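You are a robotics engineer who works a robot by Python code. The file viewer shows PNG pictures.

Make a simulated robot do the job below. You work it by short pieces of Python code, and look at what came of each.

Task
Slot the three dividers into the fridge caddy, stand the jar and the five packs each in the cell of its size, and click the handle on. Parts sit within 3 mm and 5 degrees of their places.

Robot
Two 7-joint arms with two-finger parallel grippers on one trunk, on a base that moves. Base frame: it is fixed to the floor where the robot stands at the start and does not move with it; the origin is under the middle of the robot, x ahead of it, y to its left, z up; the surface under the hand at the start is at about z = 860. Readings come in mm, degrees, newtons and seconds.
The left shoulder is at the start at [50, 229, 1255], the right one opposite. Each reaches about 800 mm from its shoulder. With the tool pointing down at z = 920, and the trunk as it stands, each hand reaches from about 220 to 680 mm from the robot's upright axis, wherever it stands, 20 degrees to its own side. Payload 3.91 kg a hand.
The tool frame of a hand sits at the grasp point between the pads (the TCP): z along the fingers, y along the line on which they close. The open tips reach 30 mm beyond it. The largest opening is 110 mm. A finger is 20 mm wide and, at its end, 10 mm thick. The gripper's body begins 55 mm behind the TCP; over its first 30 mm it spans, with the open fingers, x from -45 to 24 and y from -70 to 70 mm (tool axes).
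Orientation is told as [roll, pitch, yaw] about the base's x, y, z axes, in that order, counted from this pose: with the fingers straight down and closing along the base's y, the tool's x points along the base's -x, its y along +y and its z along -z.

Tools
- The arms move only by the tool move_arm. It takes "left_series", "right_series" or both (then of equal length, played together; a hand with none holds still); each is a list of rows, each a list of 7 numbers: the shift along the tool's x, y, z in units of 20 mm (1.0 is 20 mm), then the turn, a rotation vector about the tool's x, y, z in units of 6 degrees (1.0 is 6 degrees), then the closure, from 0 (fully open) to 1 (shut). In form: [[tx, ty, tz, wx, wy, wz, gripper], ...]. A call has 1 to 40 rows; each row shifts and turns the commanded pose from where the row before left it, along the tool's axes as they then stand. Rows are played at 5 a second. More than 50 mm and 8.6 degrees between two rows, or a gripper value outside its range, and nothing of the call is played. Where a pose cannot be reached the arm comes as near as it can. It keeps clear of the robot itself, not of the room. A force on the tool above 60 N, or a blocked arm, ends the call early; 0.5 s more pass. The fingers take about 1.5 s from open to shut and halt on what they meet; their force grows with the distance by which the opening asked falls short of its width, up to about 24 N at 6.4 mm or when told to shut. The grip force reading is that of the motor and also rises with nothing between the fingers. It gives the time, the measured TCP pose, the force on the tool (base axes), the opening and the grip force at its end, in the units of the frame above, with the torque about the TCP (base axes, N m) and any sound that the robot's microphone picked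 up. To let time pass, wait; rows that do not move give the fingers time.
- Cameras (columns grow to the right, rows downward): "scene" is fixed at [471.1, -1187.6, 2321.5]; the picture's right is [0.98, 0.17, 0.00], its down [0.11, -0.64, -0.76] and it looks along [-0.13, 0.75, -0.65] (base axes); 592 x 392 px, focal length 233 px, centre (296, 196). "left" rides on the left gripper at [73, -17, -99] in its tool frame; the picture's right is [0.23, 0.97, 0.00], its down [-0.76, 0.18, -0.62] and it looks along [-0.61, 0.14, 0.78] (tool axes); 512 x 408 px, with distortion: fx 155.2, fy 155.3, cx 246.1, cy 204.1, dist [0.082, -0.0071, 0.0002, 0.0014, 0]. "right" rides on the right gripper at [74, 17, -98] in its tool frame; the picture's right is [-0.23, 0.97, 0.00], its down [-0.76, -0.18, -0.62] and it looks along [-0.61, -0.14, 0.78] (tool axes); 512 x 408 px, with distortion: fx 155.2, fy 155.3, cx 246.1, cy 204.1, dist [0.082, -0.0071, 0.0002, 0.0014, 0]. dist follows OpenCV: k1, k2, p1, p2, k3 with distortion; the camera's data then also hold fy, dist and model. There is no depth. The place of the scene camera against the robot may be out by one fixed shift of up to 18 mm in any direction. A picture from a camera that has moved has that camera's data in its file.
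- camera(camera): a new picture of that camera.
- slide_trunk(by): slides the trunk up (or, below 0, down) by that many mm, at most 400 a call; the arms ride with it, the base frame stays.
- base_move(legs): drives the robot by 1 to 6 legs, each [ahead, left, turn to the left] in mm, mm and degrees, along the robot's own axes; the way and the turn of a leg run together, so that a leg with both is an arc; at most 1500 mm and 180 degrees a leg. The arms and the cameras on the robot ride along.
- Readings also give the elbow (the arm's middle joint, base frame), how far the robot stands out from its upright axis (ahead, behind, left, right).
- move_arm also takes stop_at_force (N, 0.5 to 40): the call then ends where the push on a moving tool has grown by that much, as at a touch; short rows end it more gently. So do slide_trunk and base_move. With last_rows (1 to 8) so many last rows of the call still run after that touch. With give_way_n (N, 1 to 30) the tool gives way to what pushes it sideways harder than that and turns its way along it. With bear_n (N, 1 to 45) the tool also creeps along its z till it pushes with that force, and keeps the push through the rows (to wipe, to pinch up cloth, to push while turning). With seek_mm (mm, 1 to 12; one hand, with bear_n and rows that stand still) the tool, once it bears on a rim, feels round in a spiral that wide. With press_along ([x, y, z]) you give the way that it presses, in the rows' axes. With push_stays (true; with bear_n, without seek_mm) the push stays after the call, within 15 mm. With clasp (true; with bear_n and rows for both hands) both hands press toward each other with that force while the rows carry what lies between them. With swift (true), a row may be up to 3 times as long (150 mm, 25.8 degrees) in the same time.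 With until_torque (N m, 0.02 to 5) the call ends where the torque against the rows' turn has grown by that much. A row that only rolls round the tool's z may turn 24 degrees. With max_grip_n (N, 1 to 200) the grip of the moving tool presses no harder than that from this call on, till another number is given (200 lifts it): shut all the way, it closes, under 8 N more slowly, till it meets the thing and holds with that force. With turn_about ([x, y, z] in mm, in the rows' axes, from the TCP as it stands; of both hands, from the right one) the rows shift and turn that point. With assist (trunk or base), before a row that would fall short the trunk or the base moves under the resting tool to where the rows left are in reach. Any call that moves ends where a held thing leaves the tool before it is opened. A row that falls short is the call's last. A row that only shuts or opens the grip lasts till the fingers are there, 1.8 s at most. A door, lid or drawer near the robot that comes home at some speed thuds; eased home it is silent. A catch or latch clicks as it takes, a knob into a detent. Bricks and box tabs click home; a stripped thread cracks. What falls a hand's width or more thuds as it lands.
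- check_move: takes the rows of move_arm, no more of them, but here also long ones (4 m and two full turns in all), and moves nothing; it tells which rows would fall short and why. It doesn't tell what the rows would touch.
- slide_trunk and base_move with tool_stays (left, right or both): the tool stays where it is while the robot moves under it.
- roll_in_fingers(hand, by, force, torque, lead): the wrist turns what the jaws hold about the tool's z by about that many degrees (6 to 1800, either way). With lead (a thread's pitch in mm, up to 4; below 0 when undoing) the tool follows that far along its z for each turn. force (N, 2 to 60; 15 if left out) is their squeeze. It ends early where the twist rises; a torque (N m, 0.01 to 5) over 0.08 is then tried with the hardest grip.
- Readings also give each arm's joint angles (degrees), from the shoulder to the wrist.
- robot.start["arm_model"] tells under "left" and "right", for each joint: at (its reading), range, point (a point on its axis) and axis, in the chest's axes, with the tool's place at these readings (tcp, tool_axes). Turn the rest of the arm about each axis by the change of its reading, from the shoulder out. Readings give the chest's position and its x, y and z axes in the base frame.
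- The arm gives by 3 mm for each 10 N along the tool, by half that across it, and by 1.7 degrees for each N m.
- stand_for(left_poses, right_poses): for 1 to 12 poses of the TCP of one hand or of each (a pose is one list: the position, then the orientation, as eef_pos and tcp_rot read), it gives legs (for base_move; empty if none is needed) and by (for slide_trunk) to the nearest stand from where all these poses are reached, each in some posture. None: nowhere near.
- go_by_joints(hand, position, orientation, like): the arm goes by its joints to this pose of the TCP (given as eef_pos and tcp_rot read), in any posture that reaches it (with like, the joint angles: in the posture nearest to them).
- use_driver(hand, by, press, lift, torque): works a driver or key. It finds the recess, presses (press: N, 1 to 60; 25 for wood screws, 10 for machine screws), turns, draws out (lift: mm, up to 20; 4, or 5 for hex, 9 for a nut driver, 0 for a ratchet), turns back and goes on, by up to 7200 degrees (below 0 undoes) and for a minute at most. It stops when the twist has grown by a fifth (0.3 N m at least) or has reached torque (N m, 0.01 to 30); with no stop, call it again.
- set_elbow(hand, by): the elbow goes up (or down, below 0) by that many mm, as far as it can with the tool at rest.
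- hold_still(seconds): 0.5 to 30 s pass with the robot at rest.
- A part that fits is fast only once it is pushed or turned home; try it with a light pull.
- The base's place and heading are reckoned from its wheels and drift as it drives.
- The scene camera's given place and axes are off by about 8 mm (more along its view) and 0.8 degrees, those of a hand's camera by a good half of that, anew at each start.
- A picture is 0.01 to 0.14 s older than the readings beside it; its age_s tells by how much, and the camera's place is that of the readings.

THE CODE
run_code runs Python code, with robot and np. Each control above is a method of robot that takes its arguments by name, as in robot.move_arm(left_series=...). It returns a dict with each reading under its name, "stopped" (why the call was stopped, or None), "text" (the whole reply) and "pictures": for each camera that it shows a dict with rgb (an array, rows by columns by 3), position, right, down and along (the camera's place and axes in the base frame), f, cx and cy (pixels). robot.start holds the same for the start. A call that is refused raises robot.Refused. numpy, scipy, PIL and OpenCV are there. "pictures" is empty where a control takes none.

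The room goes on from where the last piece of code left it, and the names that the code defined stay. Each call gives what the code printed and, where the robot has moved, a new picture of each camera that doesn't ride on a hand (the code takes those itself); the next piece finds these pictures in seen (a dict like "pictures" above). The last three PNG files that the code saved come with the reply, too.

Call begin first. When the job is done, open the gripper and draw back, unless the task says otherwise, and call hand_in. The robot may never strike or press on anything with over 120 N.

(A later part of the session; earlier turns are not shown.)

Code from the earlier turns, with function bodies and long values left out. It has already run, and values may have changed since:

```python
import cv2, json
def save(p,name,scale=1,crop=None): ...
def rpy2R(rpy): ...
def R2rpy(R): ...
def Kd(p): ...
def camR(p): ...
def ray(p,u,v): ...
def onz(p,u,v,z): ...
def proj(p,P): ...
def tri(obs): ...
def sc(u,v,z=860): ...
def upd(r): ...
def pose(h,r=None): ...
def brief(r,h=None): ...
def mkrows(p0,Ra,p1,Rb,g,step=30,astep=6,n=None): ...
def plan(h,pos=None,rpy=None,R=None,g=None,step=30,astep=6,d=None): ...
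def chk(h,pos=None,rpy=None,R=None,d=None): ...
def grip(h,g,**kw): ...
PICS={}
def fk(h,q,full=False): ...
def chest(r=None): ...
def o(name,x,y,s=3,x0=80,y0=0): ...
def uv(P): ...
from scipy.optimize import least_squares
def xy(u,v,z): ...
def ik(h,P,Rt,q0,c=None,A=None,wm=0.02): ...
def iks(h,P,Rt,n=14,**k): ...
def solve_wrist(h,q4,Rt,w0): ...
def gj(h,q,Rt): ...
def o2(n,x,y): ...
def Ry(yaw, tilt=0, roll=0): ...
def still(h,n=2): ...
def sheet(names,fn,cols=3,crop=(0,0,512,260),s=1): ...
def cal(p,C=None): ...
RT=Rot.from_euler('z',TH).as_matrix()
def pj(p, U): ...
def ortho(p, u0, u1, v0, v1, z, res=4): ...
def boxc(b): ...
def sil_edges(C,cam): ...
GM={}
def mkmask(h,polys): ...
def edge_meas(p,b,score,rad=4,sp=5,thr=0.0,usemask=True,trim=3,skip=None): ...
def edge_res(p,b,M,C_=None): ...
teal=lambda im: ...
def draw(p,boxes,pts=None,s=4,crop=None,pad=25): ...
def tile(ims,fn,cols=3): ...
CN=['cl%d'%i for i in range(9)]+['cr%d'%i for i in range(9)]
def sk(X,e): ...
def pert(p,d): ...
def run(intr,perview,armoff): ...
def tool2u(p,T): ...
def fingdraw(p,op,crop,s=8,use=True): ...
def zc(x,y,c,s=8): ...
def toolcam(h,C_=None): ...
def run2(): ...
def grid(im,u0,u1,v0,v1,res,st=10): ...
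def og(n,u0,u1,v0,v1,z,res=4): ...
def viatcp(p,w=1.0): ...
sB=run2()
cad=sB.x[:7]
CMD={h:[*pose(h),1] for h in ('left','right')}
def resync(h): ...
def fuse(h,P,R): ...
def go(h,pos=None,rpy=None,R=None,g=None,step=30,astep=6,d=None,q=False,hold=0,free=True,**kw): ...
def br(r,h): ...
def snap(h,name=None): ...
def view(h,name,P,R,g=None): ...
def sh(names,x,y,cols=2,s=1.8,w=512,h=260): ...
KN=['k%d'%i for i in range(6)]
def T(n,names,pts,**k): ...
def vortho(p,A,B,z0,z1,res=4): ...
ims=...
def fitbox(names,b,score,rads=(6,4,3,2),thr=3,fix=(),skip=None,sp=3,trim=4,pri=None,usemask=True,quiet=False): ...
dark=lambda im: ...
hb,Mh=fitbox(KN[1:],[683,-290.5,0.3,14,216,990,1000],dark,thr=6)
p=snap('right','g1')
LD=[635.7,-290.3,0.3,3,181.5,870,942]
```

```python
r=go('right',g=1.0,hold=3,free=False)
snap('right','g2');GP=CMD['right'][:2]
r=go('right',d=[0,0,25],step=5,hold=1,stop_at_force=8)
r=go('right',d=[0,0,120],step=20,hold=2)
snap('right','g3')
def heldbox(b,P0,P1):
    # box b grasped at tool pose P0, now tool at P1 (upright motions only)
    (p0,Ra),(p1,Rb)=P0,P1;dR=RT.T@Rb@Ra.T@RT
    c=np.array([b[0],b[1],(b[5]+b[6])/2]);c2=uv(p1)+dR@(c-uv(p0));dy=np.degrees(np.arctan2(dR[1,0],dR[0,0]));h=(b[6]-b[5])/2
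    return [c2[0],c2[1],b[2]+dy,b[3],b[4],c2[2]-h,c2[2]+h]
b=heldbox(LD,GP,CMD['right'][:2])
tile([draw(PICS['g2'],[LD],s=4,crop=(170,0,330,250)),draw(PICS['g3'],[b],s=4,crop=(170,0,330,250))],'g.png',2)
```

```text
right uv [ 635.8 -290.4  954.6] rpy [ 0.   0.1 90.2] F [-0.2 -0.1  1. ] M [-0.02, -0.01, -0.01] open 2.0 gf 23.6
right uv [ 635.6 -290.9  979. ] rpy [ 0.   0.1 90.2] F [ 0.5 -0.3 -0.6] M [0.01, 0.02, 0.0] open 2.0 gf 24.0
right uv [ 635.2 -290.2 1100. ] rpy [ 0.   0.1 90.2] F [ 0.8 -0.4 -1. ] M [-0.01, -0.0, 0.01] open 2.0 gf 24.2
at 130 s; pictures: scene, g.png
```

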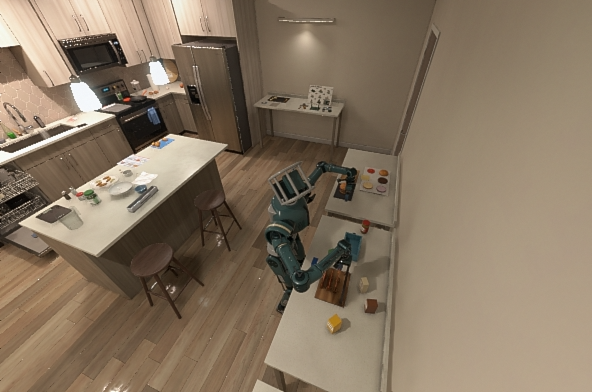

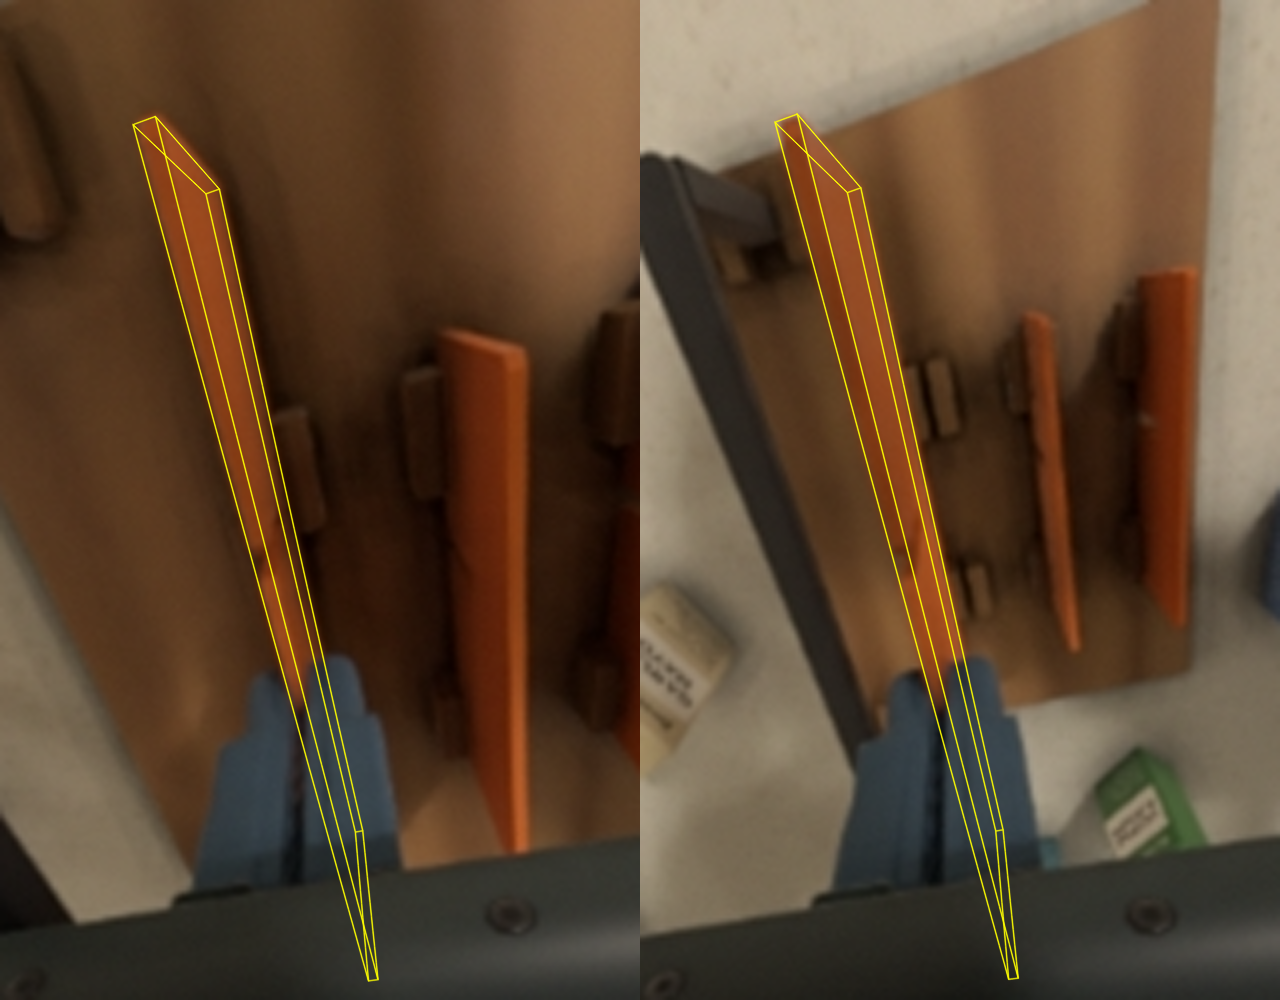

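```python
RP=[]
for i,n in enumerate(CN):
    p=dict(PICS[n])
    if p['hand']=='right': p['position']=p['position']+sB.x[26:29]
    RP.append(pert(p,sB.x[29+6*i:35+6*i]))
def avgortho(Ps,u0,u1,v0,v1,z,res,maxd=260):
    acc=0;W=0
    for p in Ps:
        im=ortho(p,u0,u1,v0,v1,z,res).astype(float)
        pc=cal(p);c=np.array([(u0+u1)/2,(v0+v1)/2,z]);a=pj(pc,c)[0]
        if not(5<a[0]<507 and 5<a[1]<400) or cv2.dilate(GM[p['hand']].astype(np.uint8),np.ones((15,15),np.uint8))[int(a[1]),int(a[0])]: continue
        e=pj(pc,c+np.eye(3)[:2])-a;w=np.linalg.svd(e)[1].min()**6
        acc=acc+w*im;W+=w
    return (acc/W).astype(np.uint8)
def cg(Ps,u,v,z=None,hw=14,res=14):
    im=avgortho(Ps,u-hw,u+hw,v-hw,v+hw,z or cad[6],res);im=cv2.normalize(im,None,0,255,cv2.NORM_MINMAX)
    c=int(hw*res)
    for k in range(-hw+1,hw):
        L=10 if k%5==0 else 4
        cv2.line(im,(c+k*res,0),(c+k*res,L),(255,255,0));cv2.line(im,(0,c+k*res),(L,c+k*res),(255,255,0))
    cv2.drawMarker(im,(c,c),(255,0,0),cv2.MARKER_CROSS,12,1);cv2.putText(im,'%g,%g'%(u,v),(20,2*c-8),0,.5,(255,255,0))
    return im
tile([cg(RP,681,127),cg(RP,681,-53),cg(RP,727,58),cg(RP,727,-1),cg(RP,613,58),cg(RP,613,-1),cg(RP,670,141,922),cg(RP,670,-67,922)],'o.png',4)
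go('right',xy(681.5,36.3,1100),R=Ry(90),hold=1,q=True)
go('right',xy(681.5,36.3,1023),hold=2,step=15)
snap('right','g4')
```

```text
right uv [ 642.9 -222.6 1100.9] rpy [ 0.1  0.1 90.2] F [-0.5  0.4  0.3] M [0.01, -0.03, 0.0] open 0.1 gf 17.8
  > heard: thud
  > stopped in row 4 (right hand): the held thing left the tool; the commanded pose is now the measured one
right uv [ 681.3   36.7 1022.8] rpy [ 0.2  0.2 90.2] F [ 0.1 -0.4  0.4] M [-0.02, 0.02, -0.01] open 0.1 gf 18.3
at 135 s; pictures: scene, o.png
```

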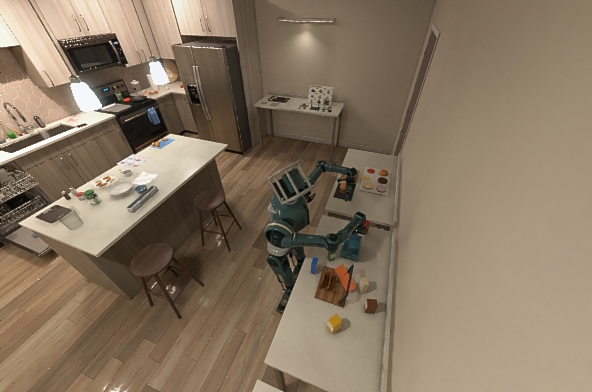

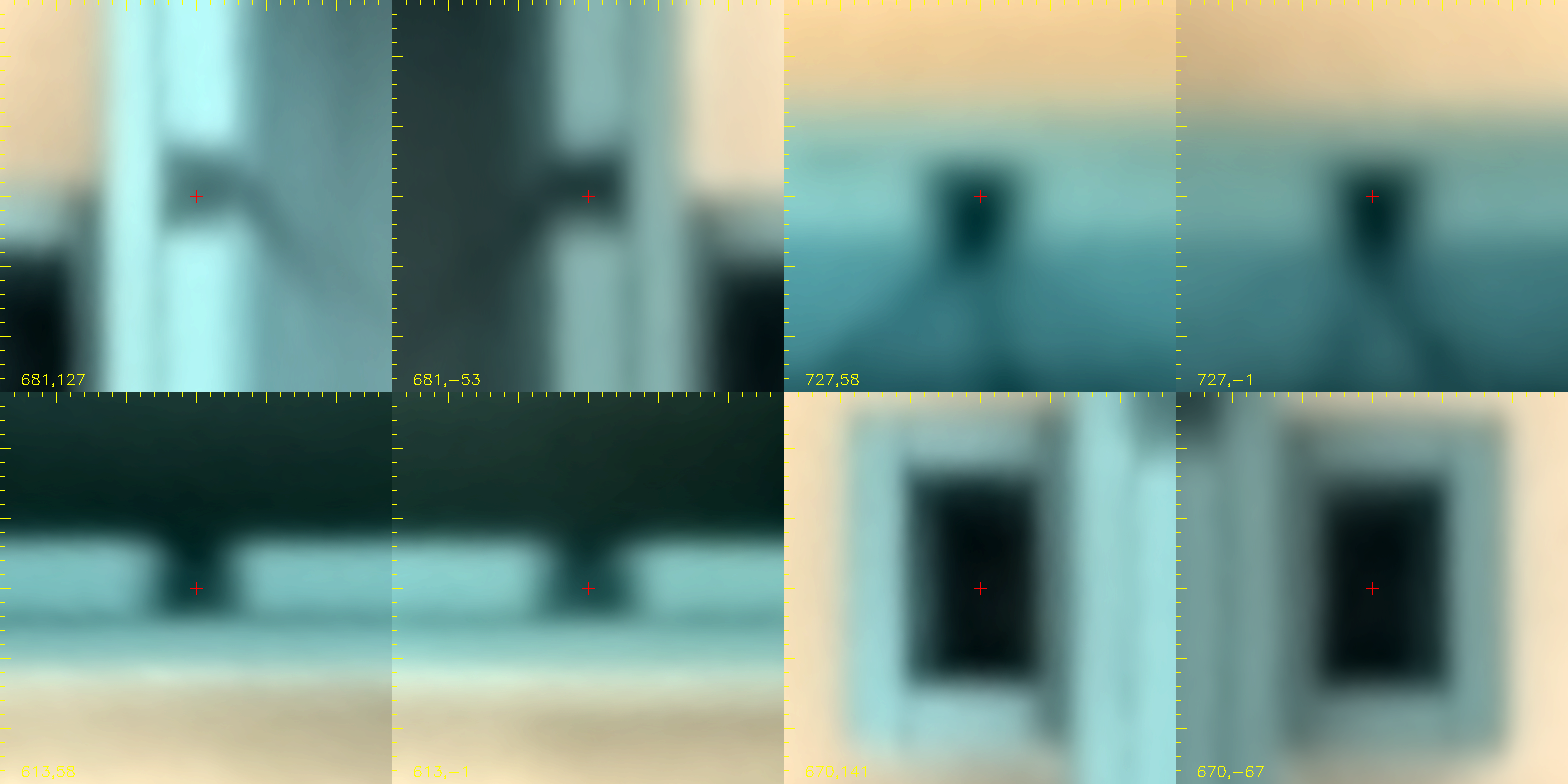

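```python
class Stop(Exception): pass
_go=go
def go(h,*a,ok=False,**k):
    r=_go(h,*a,**k)
    if (r['stopped'] or 'out of reach' in r['text']) and not ok: raise Stop(r['stopped'])
    return r
save(snap('scene'),'s.png',8,(295,215,395,345))
go('right',xy(670,0,1100),q=True,g=0.0)
view('right','d0',xy(660,-200,1110),Ry(0,0))
view('right','d1',xy(770,-230,1100),Ry(0,10))
sheet(['d0','d1'],'sheet.png',1,s=2.6)
```

```text
d0 [ 659.4 -200.4 1109.9] [  0.   -0.2 -10.1] [94.9, 32.5, -88.4, 101.6, 94.8, -93.3, 69.2]
d1 [ 768.8 -229.4 1101. ] [ -0.1  10.4 -10. ] [92.5, 19.6, -88.2, 60.0, 97.5, -101.3, 41.3]
at 141 s; pictures: scene, s.png, sheet.png
```

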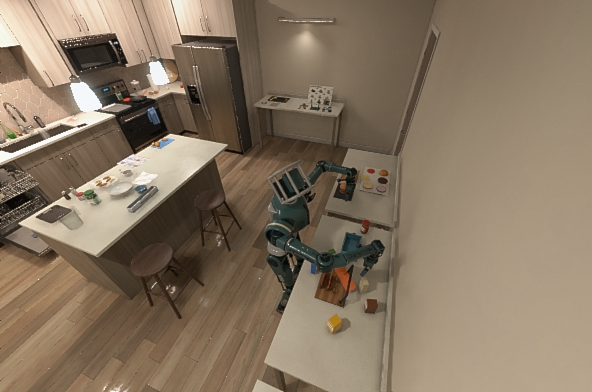

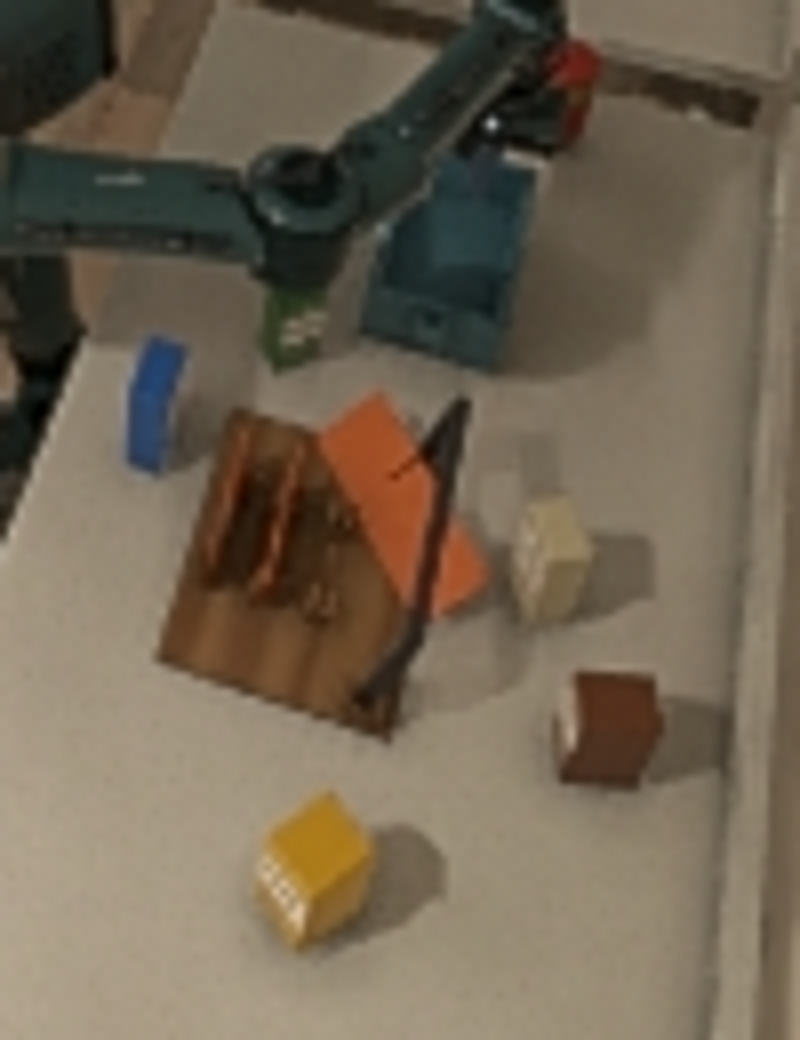

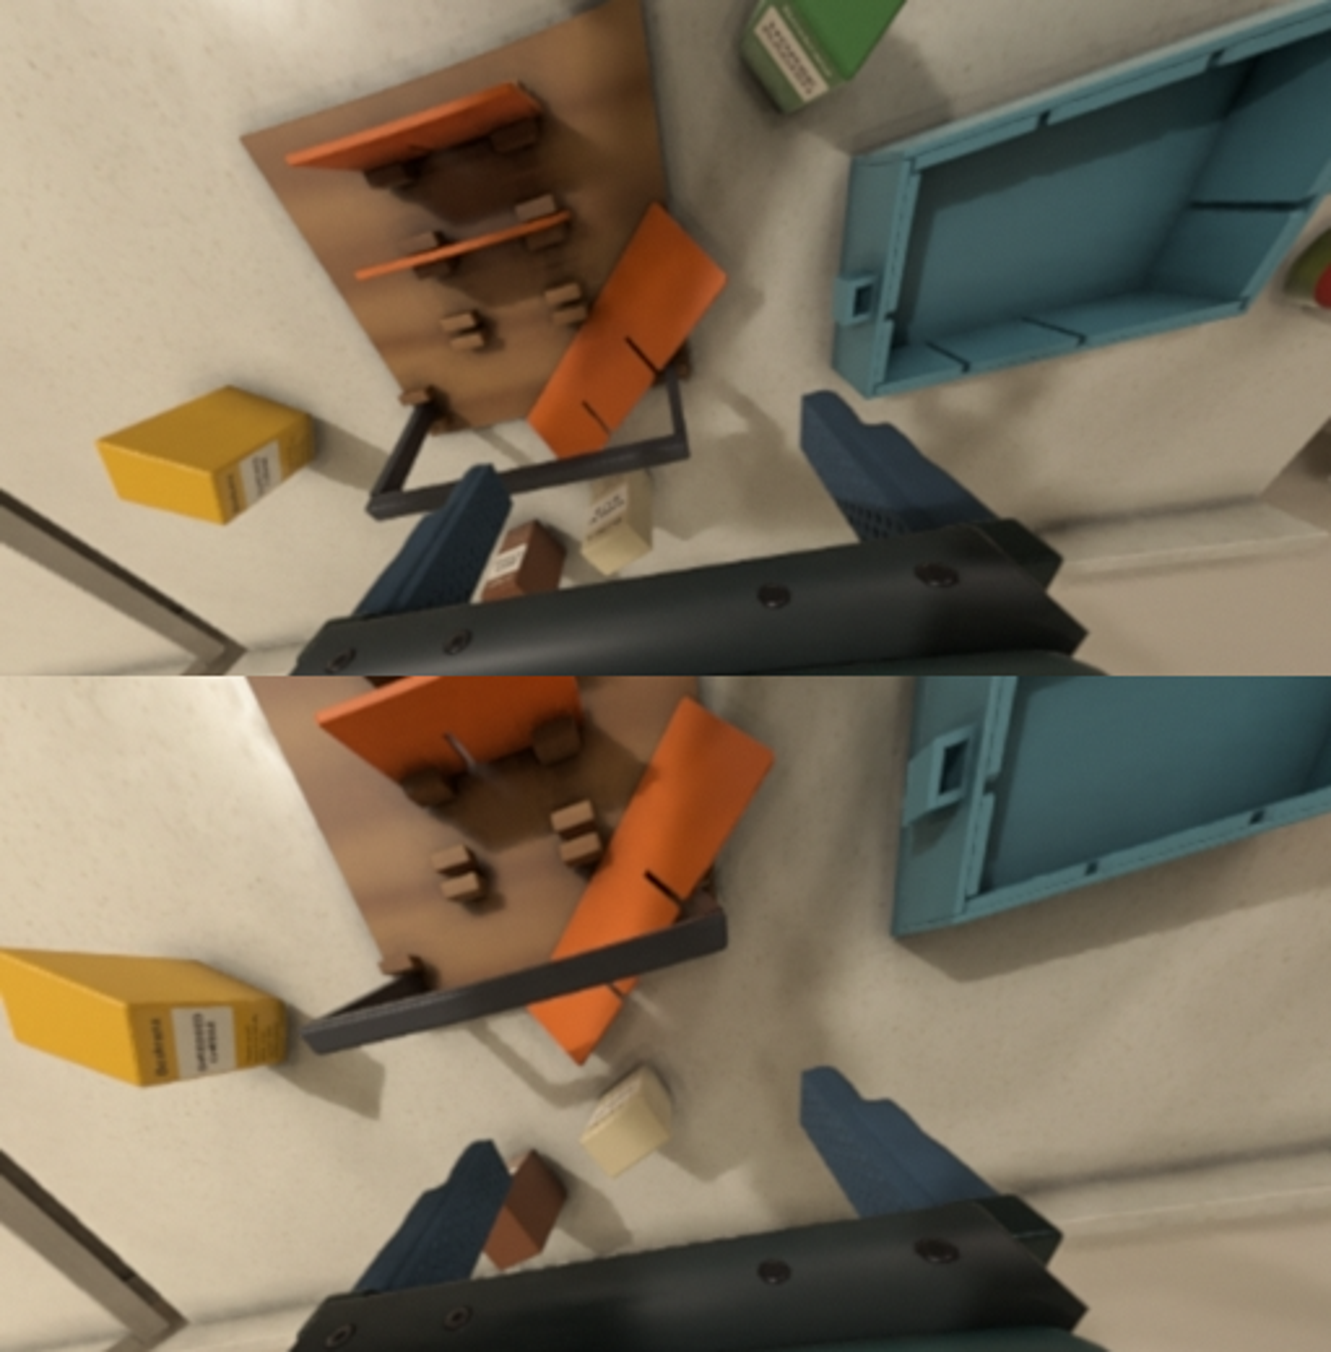

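```python
view('right','d2',xy(690,-150,1070),Ry(-50,0))
view('right','d3',xy(690,-130,1080),Ry(-88,0))
view('right','d4',xy(620,-190,1080),Ry(0,-10))
view('right','d5',xy(690,-270,1090),Ry(85,0))
DN=['d%d'%i for i in range(6)]
sheet(DN,'sheet.png',2,s=1.8)
```

```text
d2 [ 690.3 -150.8 1068.4] [  0.1   0.2 -59.9] [93.1, 22.1, -93.3, 89.9, 92.9, -87.8, 117.5]
d3 [ 690.9 -130.7 1080.6] [ -0.2  -0.3 -98. ] [93.6, 18.3, -92.0, 87.1, 93.5, -89.6, 156.6]
d4 [ 621.3 -189.5 1078.2] [  0.  -10.1  -9.9] [96.0, 34.9, -95.1, 117.6, 83.5, -85.0, 82.9]
d5 [ 689.5 -269.7 1090.7] [ 0.  -0.2 75.1] [95.0, 40.9, -92.8, 98.0, 93.9, -89.8, -28.1]
at 152 s; pictures: scene, sheet.png
```

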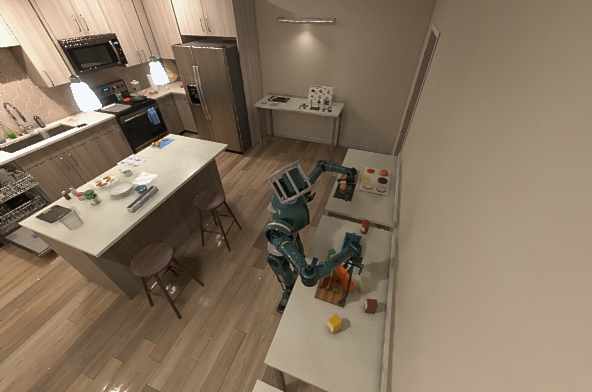

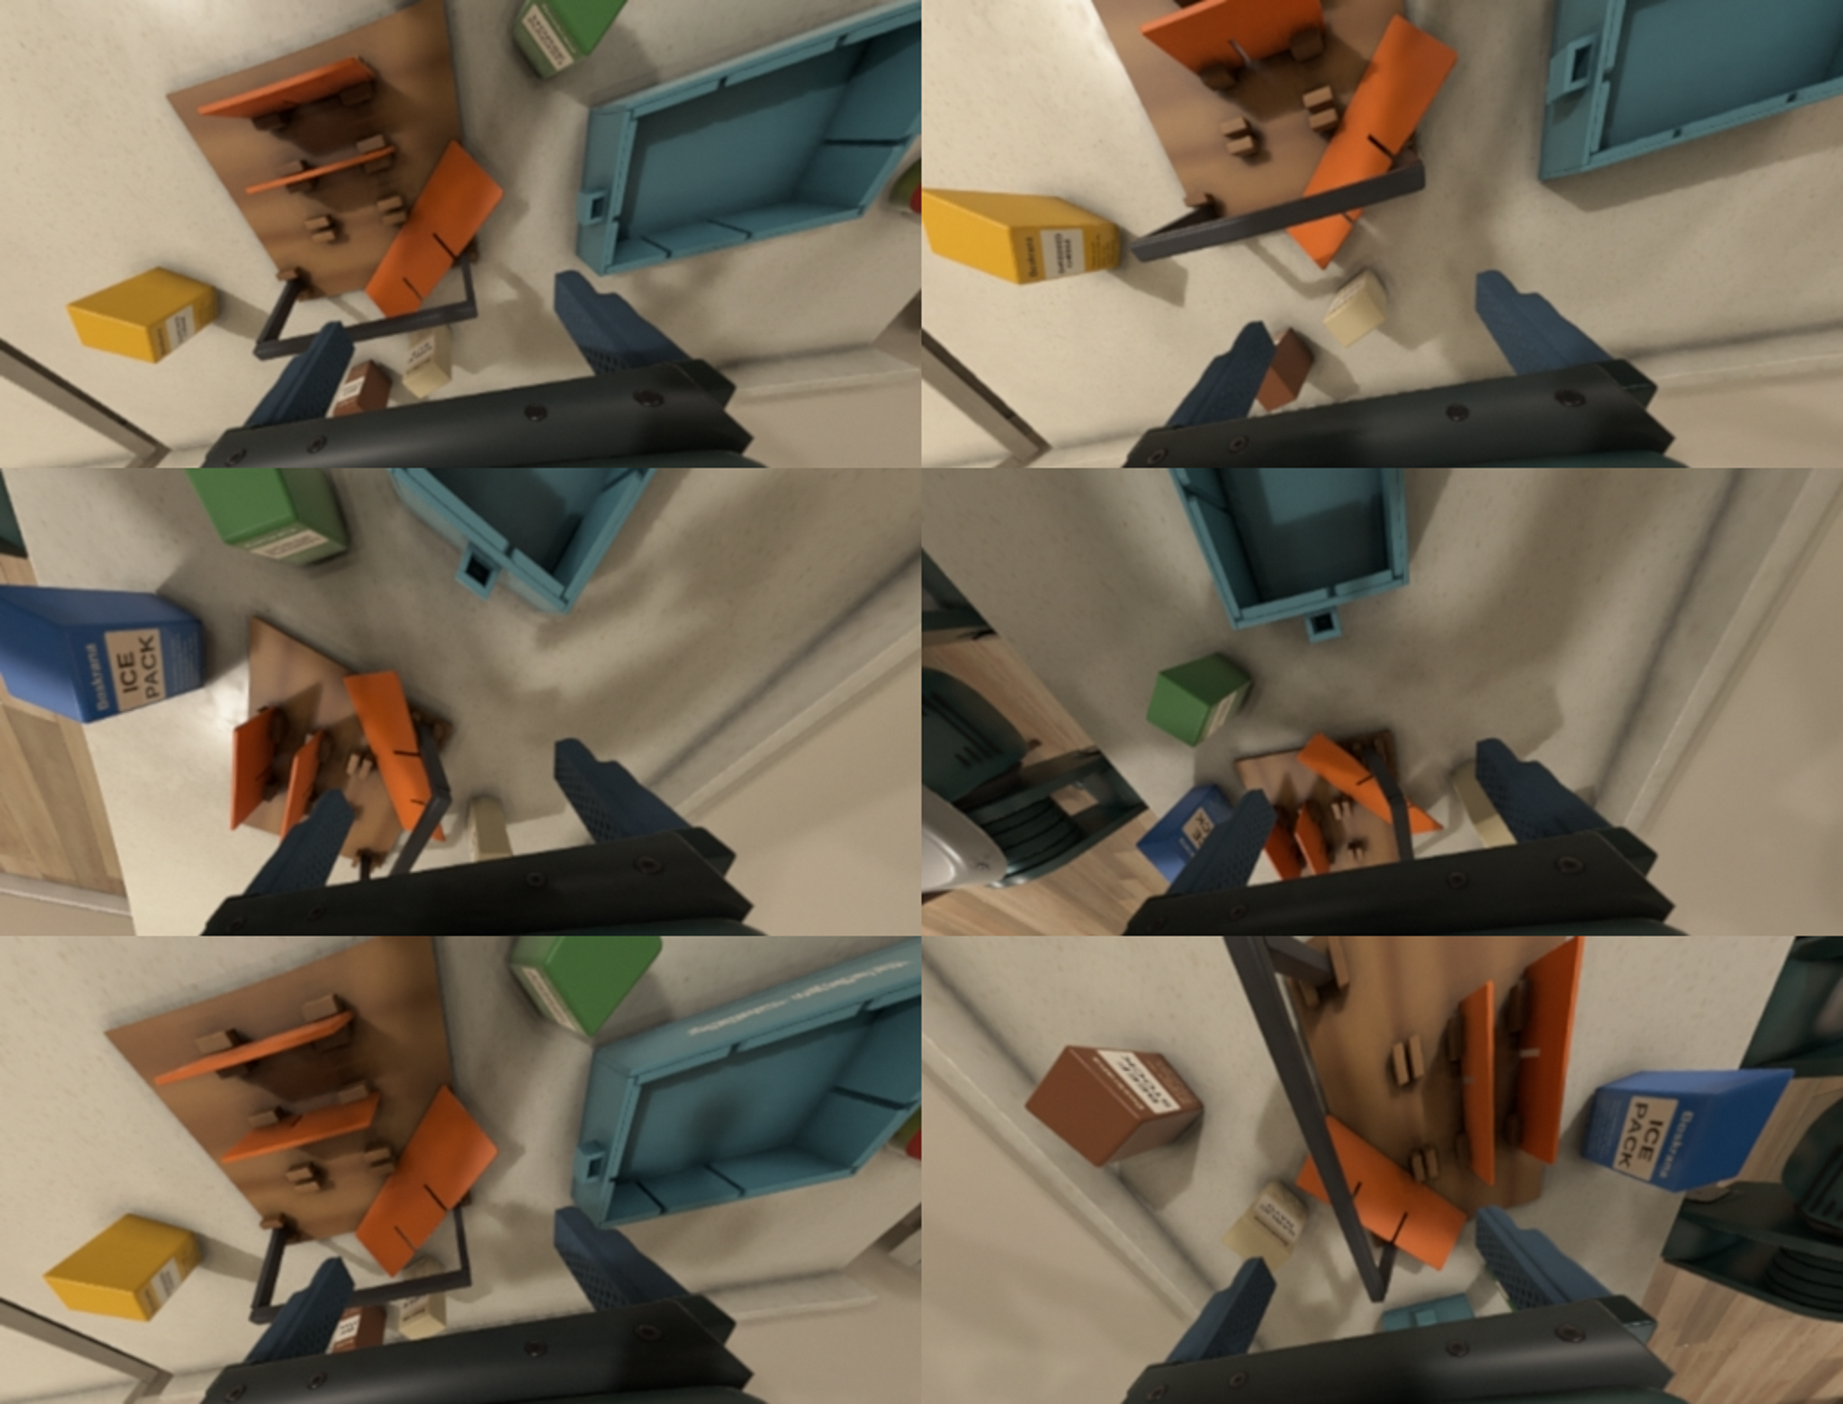

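```python
cA=T('A',DN,[(454,141),(1396,15),(345,678),(1297,756),(444,1086),(1468,1219)])
cB=T('B',DN,[(503,191),(1457,56),(394,671),(1317,733),(497,1152),(1441,1270)])
cC=T('C',DN,[(1325,268),(444,838),(1442,828),(391,1276),(1296,1186)])
cD=T('D',DN,[(365,291),(356,1239),(1329,1116),(404,826)])
print(np.linalg.norm(cA-cB),np.linalg.norm(cB-cC),np.linalg.norm(cC-cD),np.linalg.norm(cD-cA))
hb2,Mh=fitbox(['d0','d1','d4','d5'],hb,dark,thr=6)
tile([og('d1',560,800,-380,-100,900,3),og('d0',560,800,-380,-100,900,3)],'o.png',2)
```

```text
A [ 596.9 -177.1  875.3] 1.0
B [ 639.2 -142.4  915.7] 1.3
C [ 754.8 -280.1  914.6] 1.4
D [ 712.5 -316.2  875.7] 2.0
68.01047243968726 179.7731037437016 67.79016268275122 180.81604331232026
[688.0, -297.8, 1.7, 16.9, 231.9, 982.2, 981.1] med 0.49 [28, 34, 26, 39]
at 152 s; pictures: o.png
```

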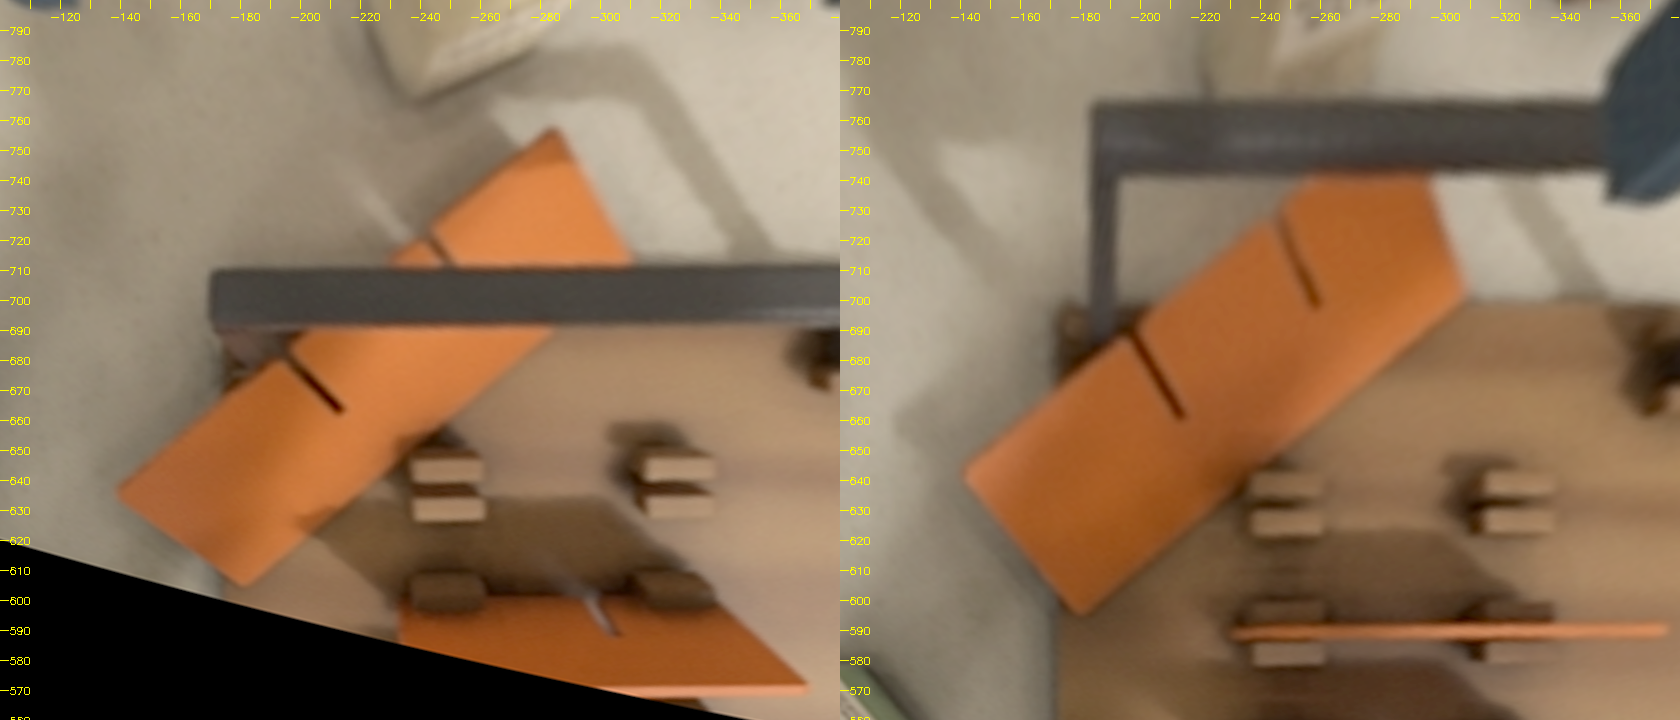

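```python
go('right',xy(600,-100,1150),R=Ry(90),g=0.8,q=True,hold=2)
chk('left',xy(600,140,1180),R=Ry(-90,-55))
view('left','gs0',xy(600,140,1180),Ry(-90,-55));PICS['gs0']['other']=pose('right')
go('right',R=Ry(0),q=True,hold=2)
view('left','gs1',xy(600,140,1180),Ry(-90,-55));PICS['gs1']['other']=pose('right')
tile([vortho('gs0',(480,-100),(720,-100),1100,1380,3.3),vortho('gs1',(480,-100),(720,-100),1100,1380,3.3)],'v.png',2)
sheet(['gs0','gs1'],'sheet.png',2,s=1.8)
```

```text
every row is in reach
gs0 [ 599.6  139.5 1181.1] [   0.1  -54.9 -100. ] [92.2, 80.1, -85.8, 112.0, 141.1, -67.9, -65.4]
gs1 [ 599.5  139.7 1180.9] [  0.  -55.  -99.8] [92.0, 80.1, -85.9, 112.0, 141.1, -67.8, -65.5]
at 162 s; pictures: scene, v.png, sheet.png
```

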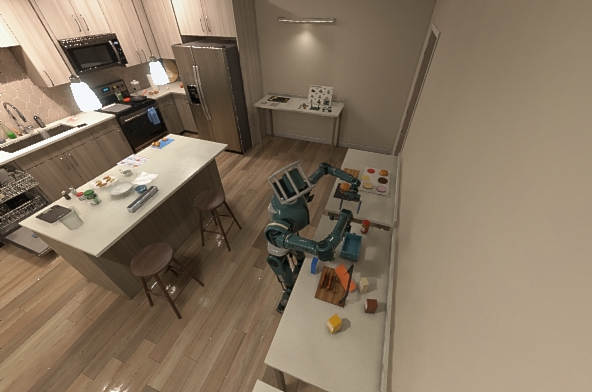

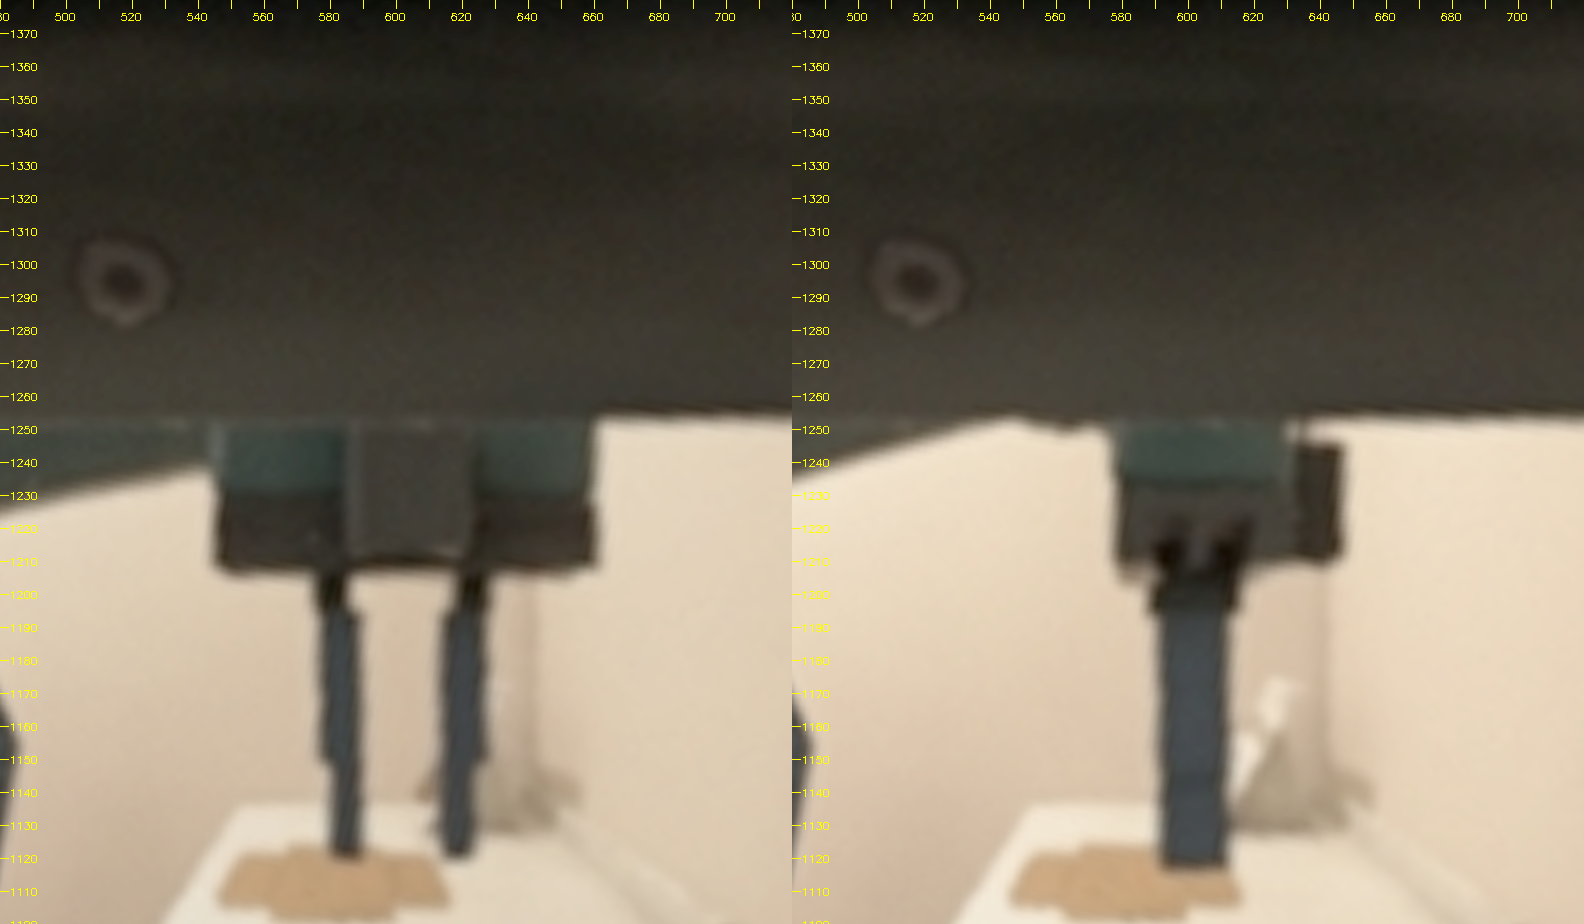

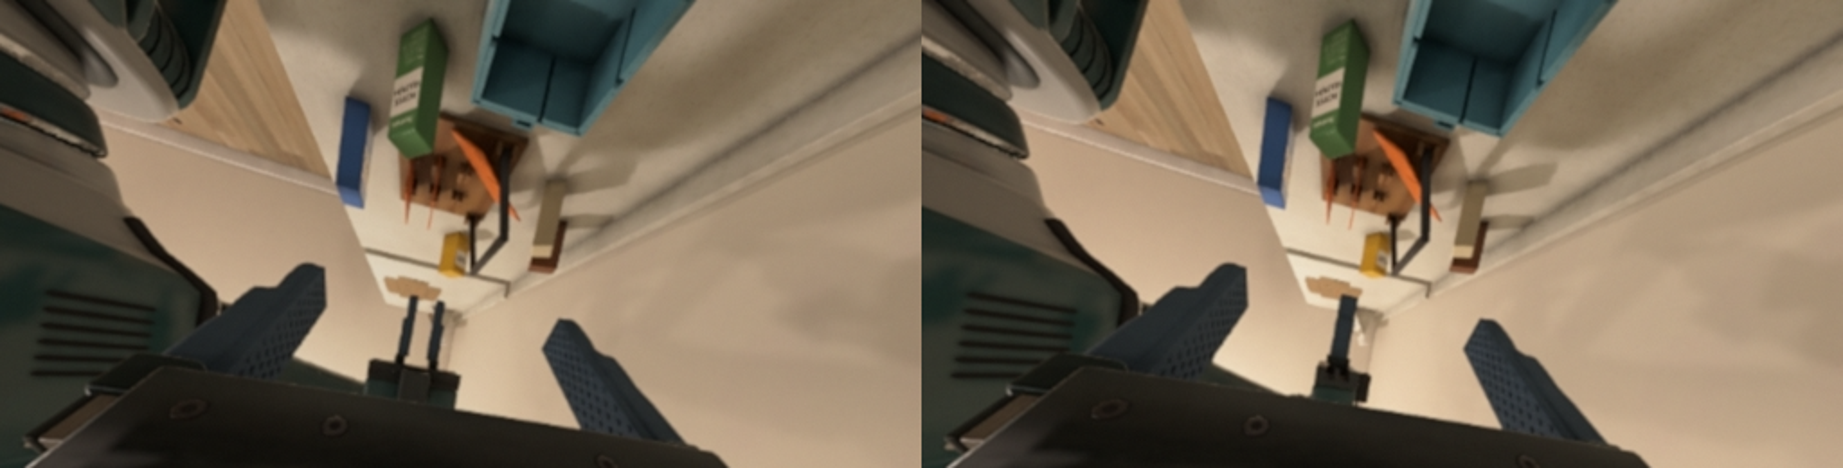

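```python
T('H-left',DN,[(476,318),(1424,181),(470,1283),(1378,1301),(441,795)])
T('H-right',DN,[(258,357),(1137,259),(253,1318)])
tile([og('d3',480,680,-180,20,970,3),og('cr4',480,680,-180,20,970,3),og('cr5',480,680,-180,20,970,3),og('d1',720,920,-400,-200,960,3),og('d5',720,920,-400,-200,960,3),og('k4',720,920,-400,-200,960,3)],'o.png',3)
```

```text
H-left [ 707.1 -183.5  997.8] 2.9
H-right [ 712.1 -403.2  988.6] 0.7
at 162 s; pictures: o.png
```

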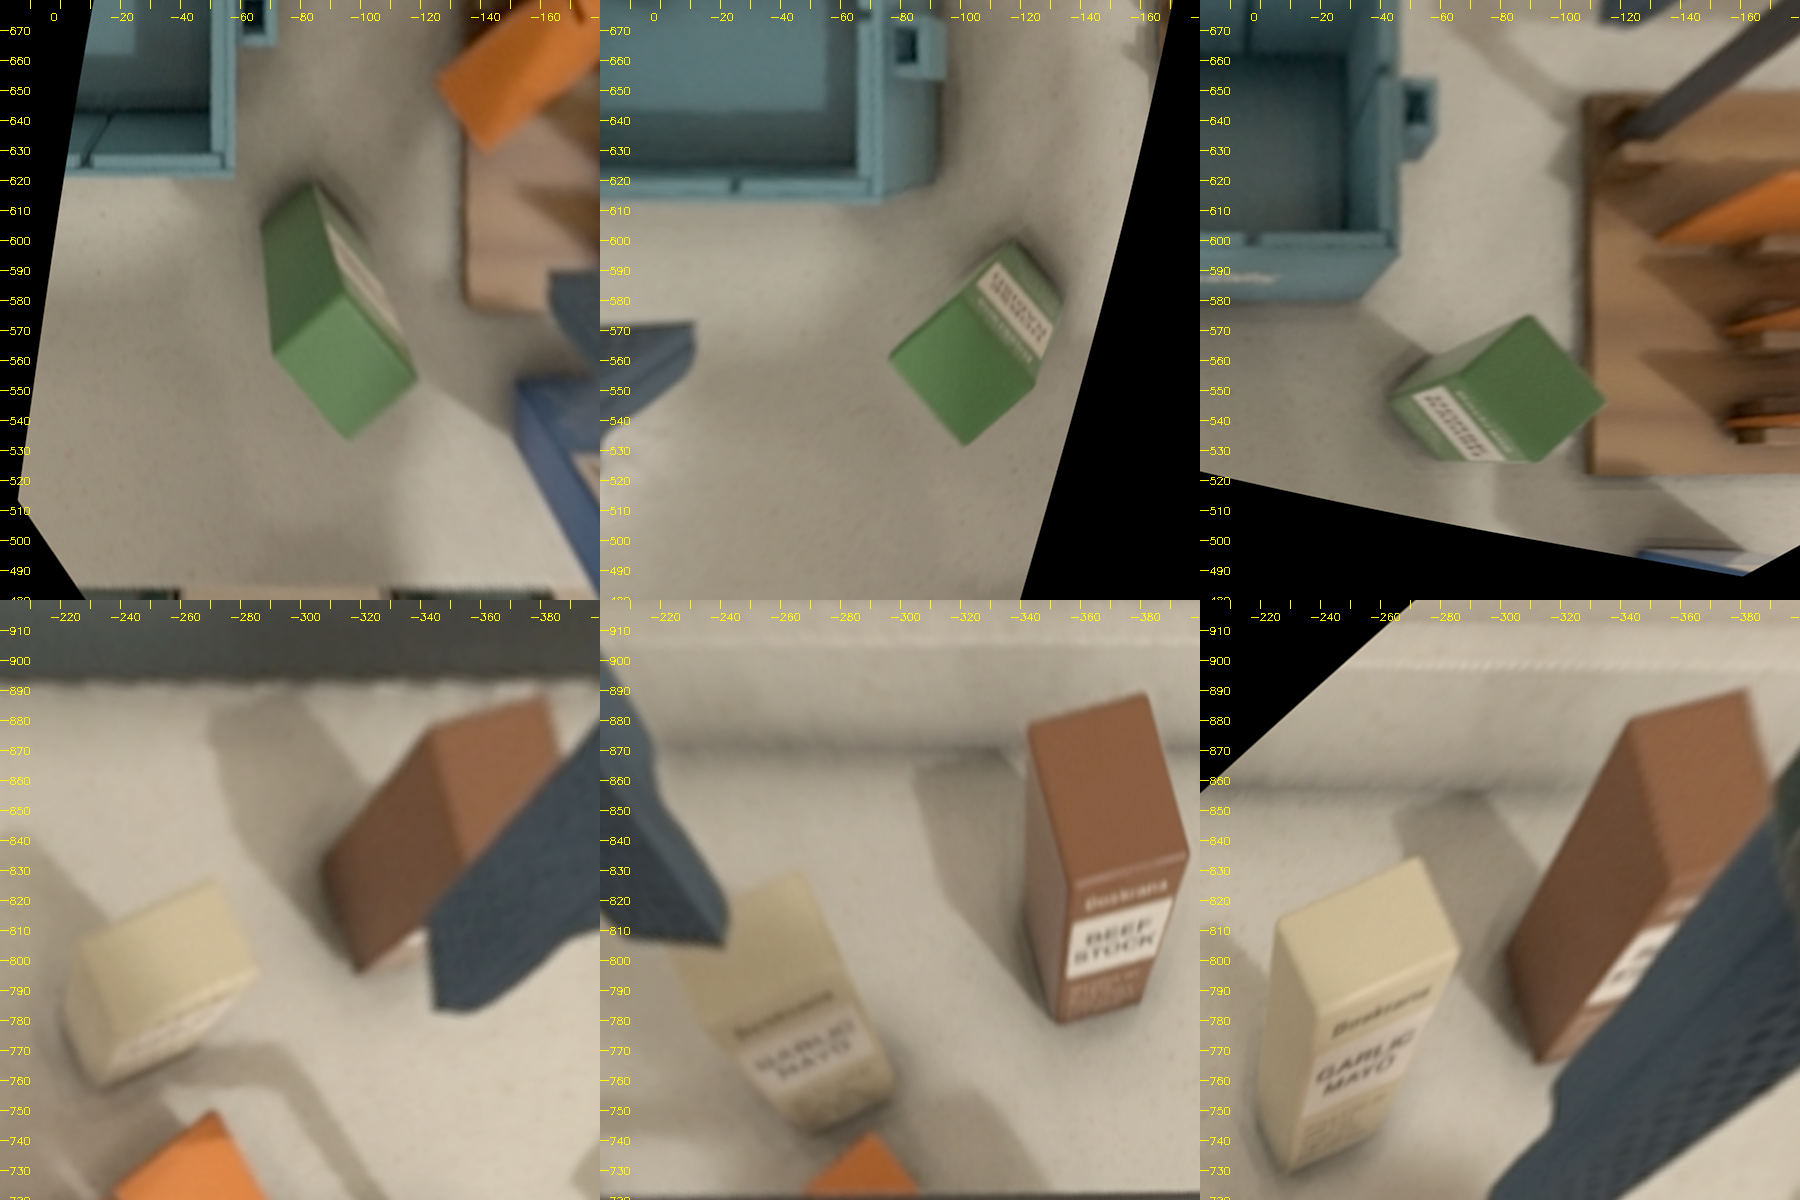

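```python
green=lambda im:im[...,1]-im[...,0]
blue=lambda im:im[...,2]-im[...,0]
yellow=lambda im:im[...,0]-im[...,2]
brown=lambda im:-im[...,1]
cream=lambda im:(im[...,0]+im[...,1])/2-im[...,2]
PK={}
PK['green'],M1=fitbox(['d3','cr4','cr5','k0','k1','cr1','cl1','cr8','cl8','gs0'],[556,-95,38,38,31,859.7,962],green,fix=(5,),thr=2)
PK['cream'],M2=fitbox(['d1','d5','k4','k5','k3','cr2'],[800,-253,25,33,48,859.7,968],cream,fix=(5,),thr=2)
PK['brown'],M3=fitbox(['d1','d5','k4','k5','k3'],[857,-369,14,56,40,859.7,960],brown,fix=(5,),thr=4)
tile([draw(PICS[n],[PK[k]],s=4) for n,k in [('d3','green'),('cr5','green'),('k4','cream'),('d5','cream'),('d5','brown'),('k3','brown')]],'fit.png')
tile([og('k0',380,580,-330,-130,975,3),og('k4',380,580,-330,-130,975,3),og('d5',380,580,-330,-130,975,3),og('k2',580,780,-660,-460,960,3),og('k5',580,780,-660,-460,960,3),og('d4',580,780,-660,-460,960,3)],'o.png',3)
```

```text
[551.5, -97.0, 41.3, 40.5, 33.3, 859.7, 960.8] med 0.4 [80, 103, 95, 69, 80, 84, 92, 86, 83, 99]
[798.7, -253.8, 23.8, 32.5, 50.6, 859.7, 970.9] med 0.37 [118, 96, 114, 123, 77, 73]
[856.1, -369.0, 15.2, 56.7, 41.7, 859.7, 960.8] med 0.37 [53, 124, 66, 92, 104]
at 162 s; pictures: fit.png, o.png
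```

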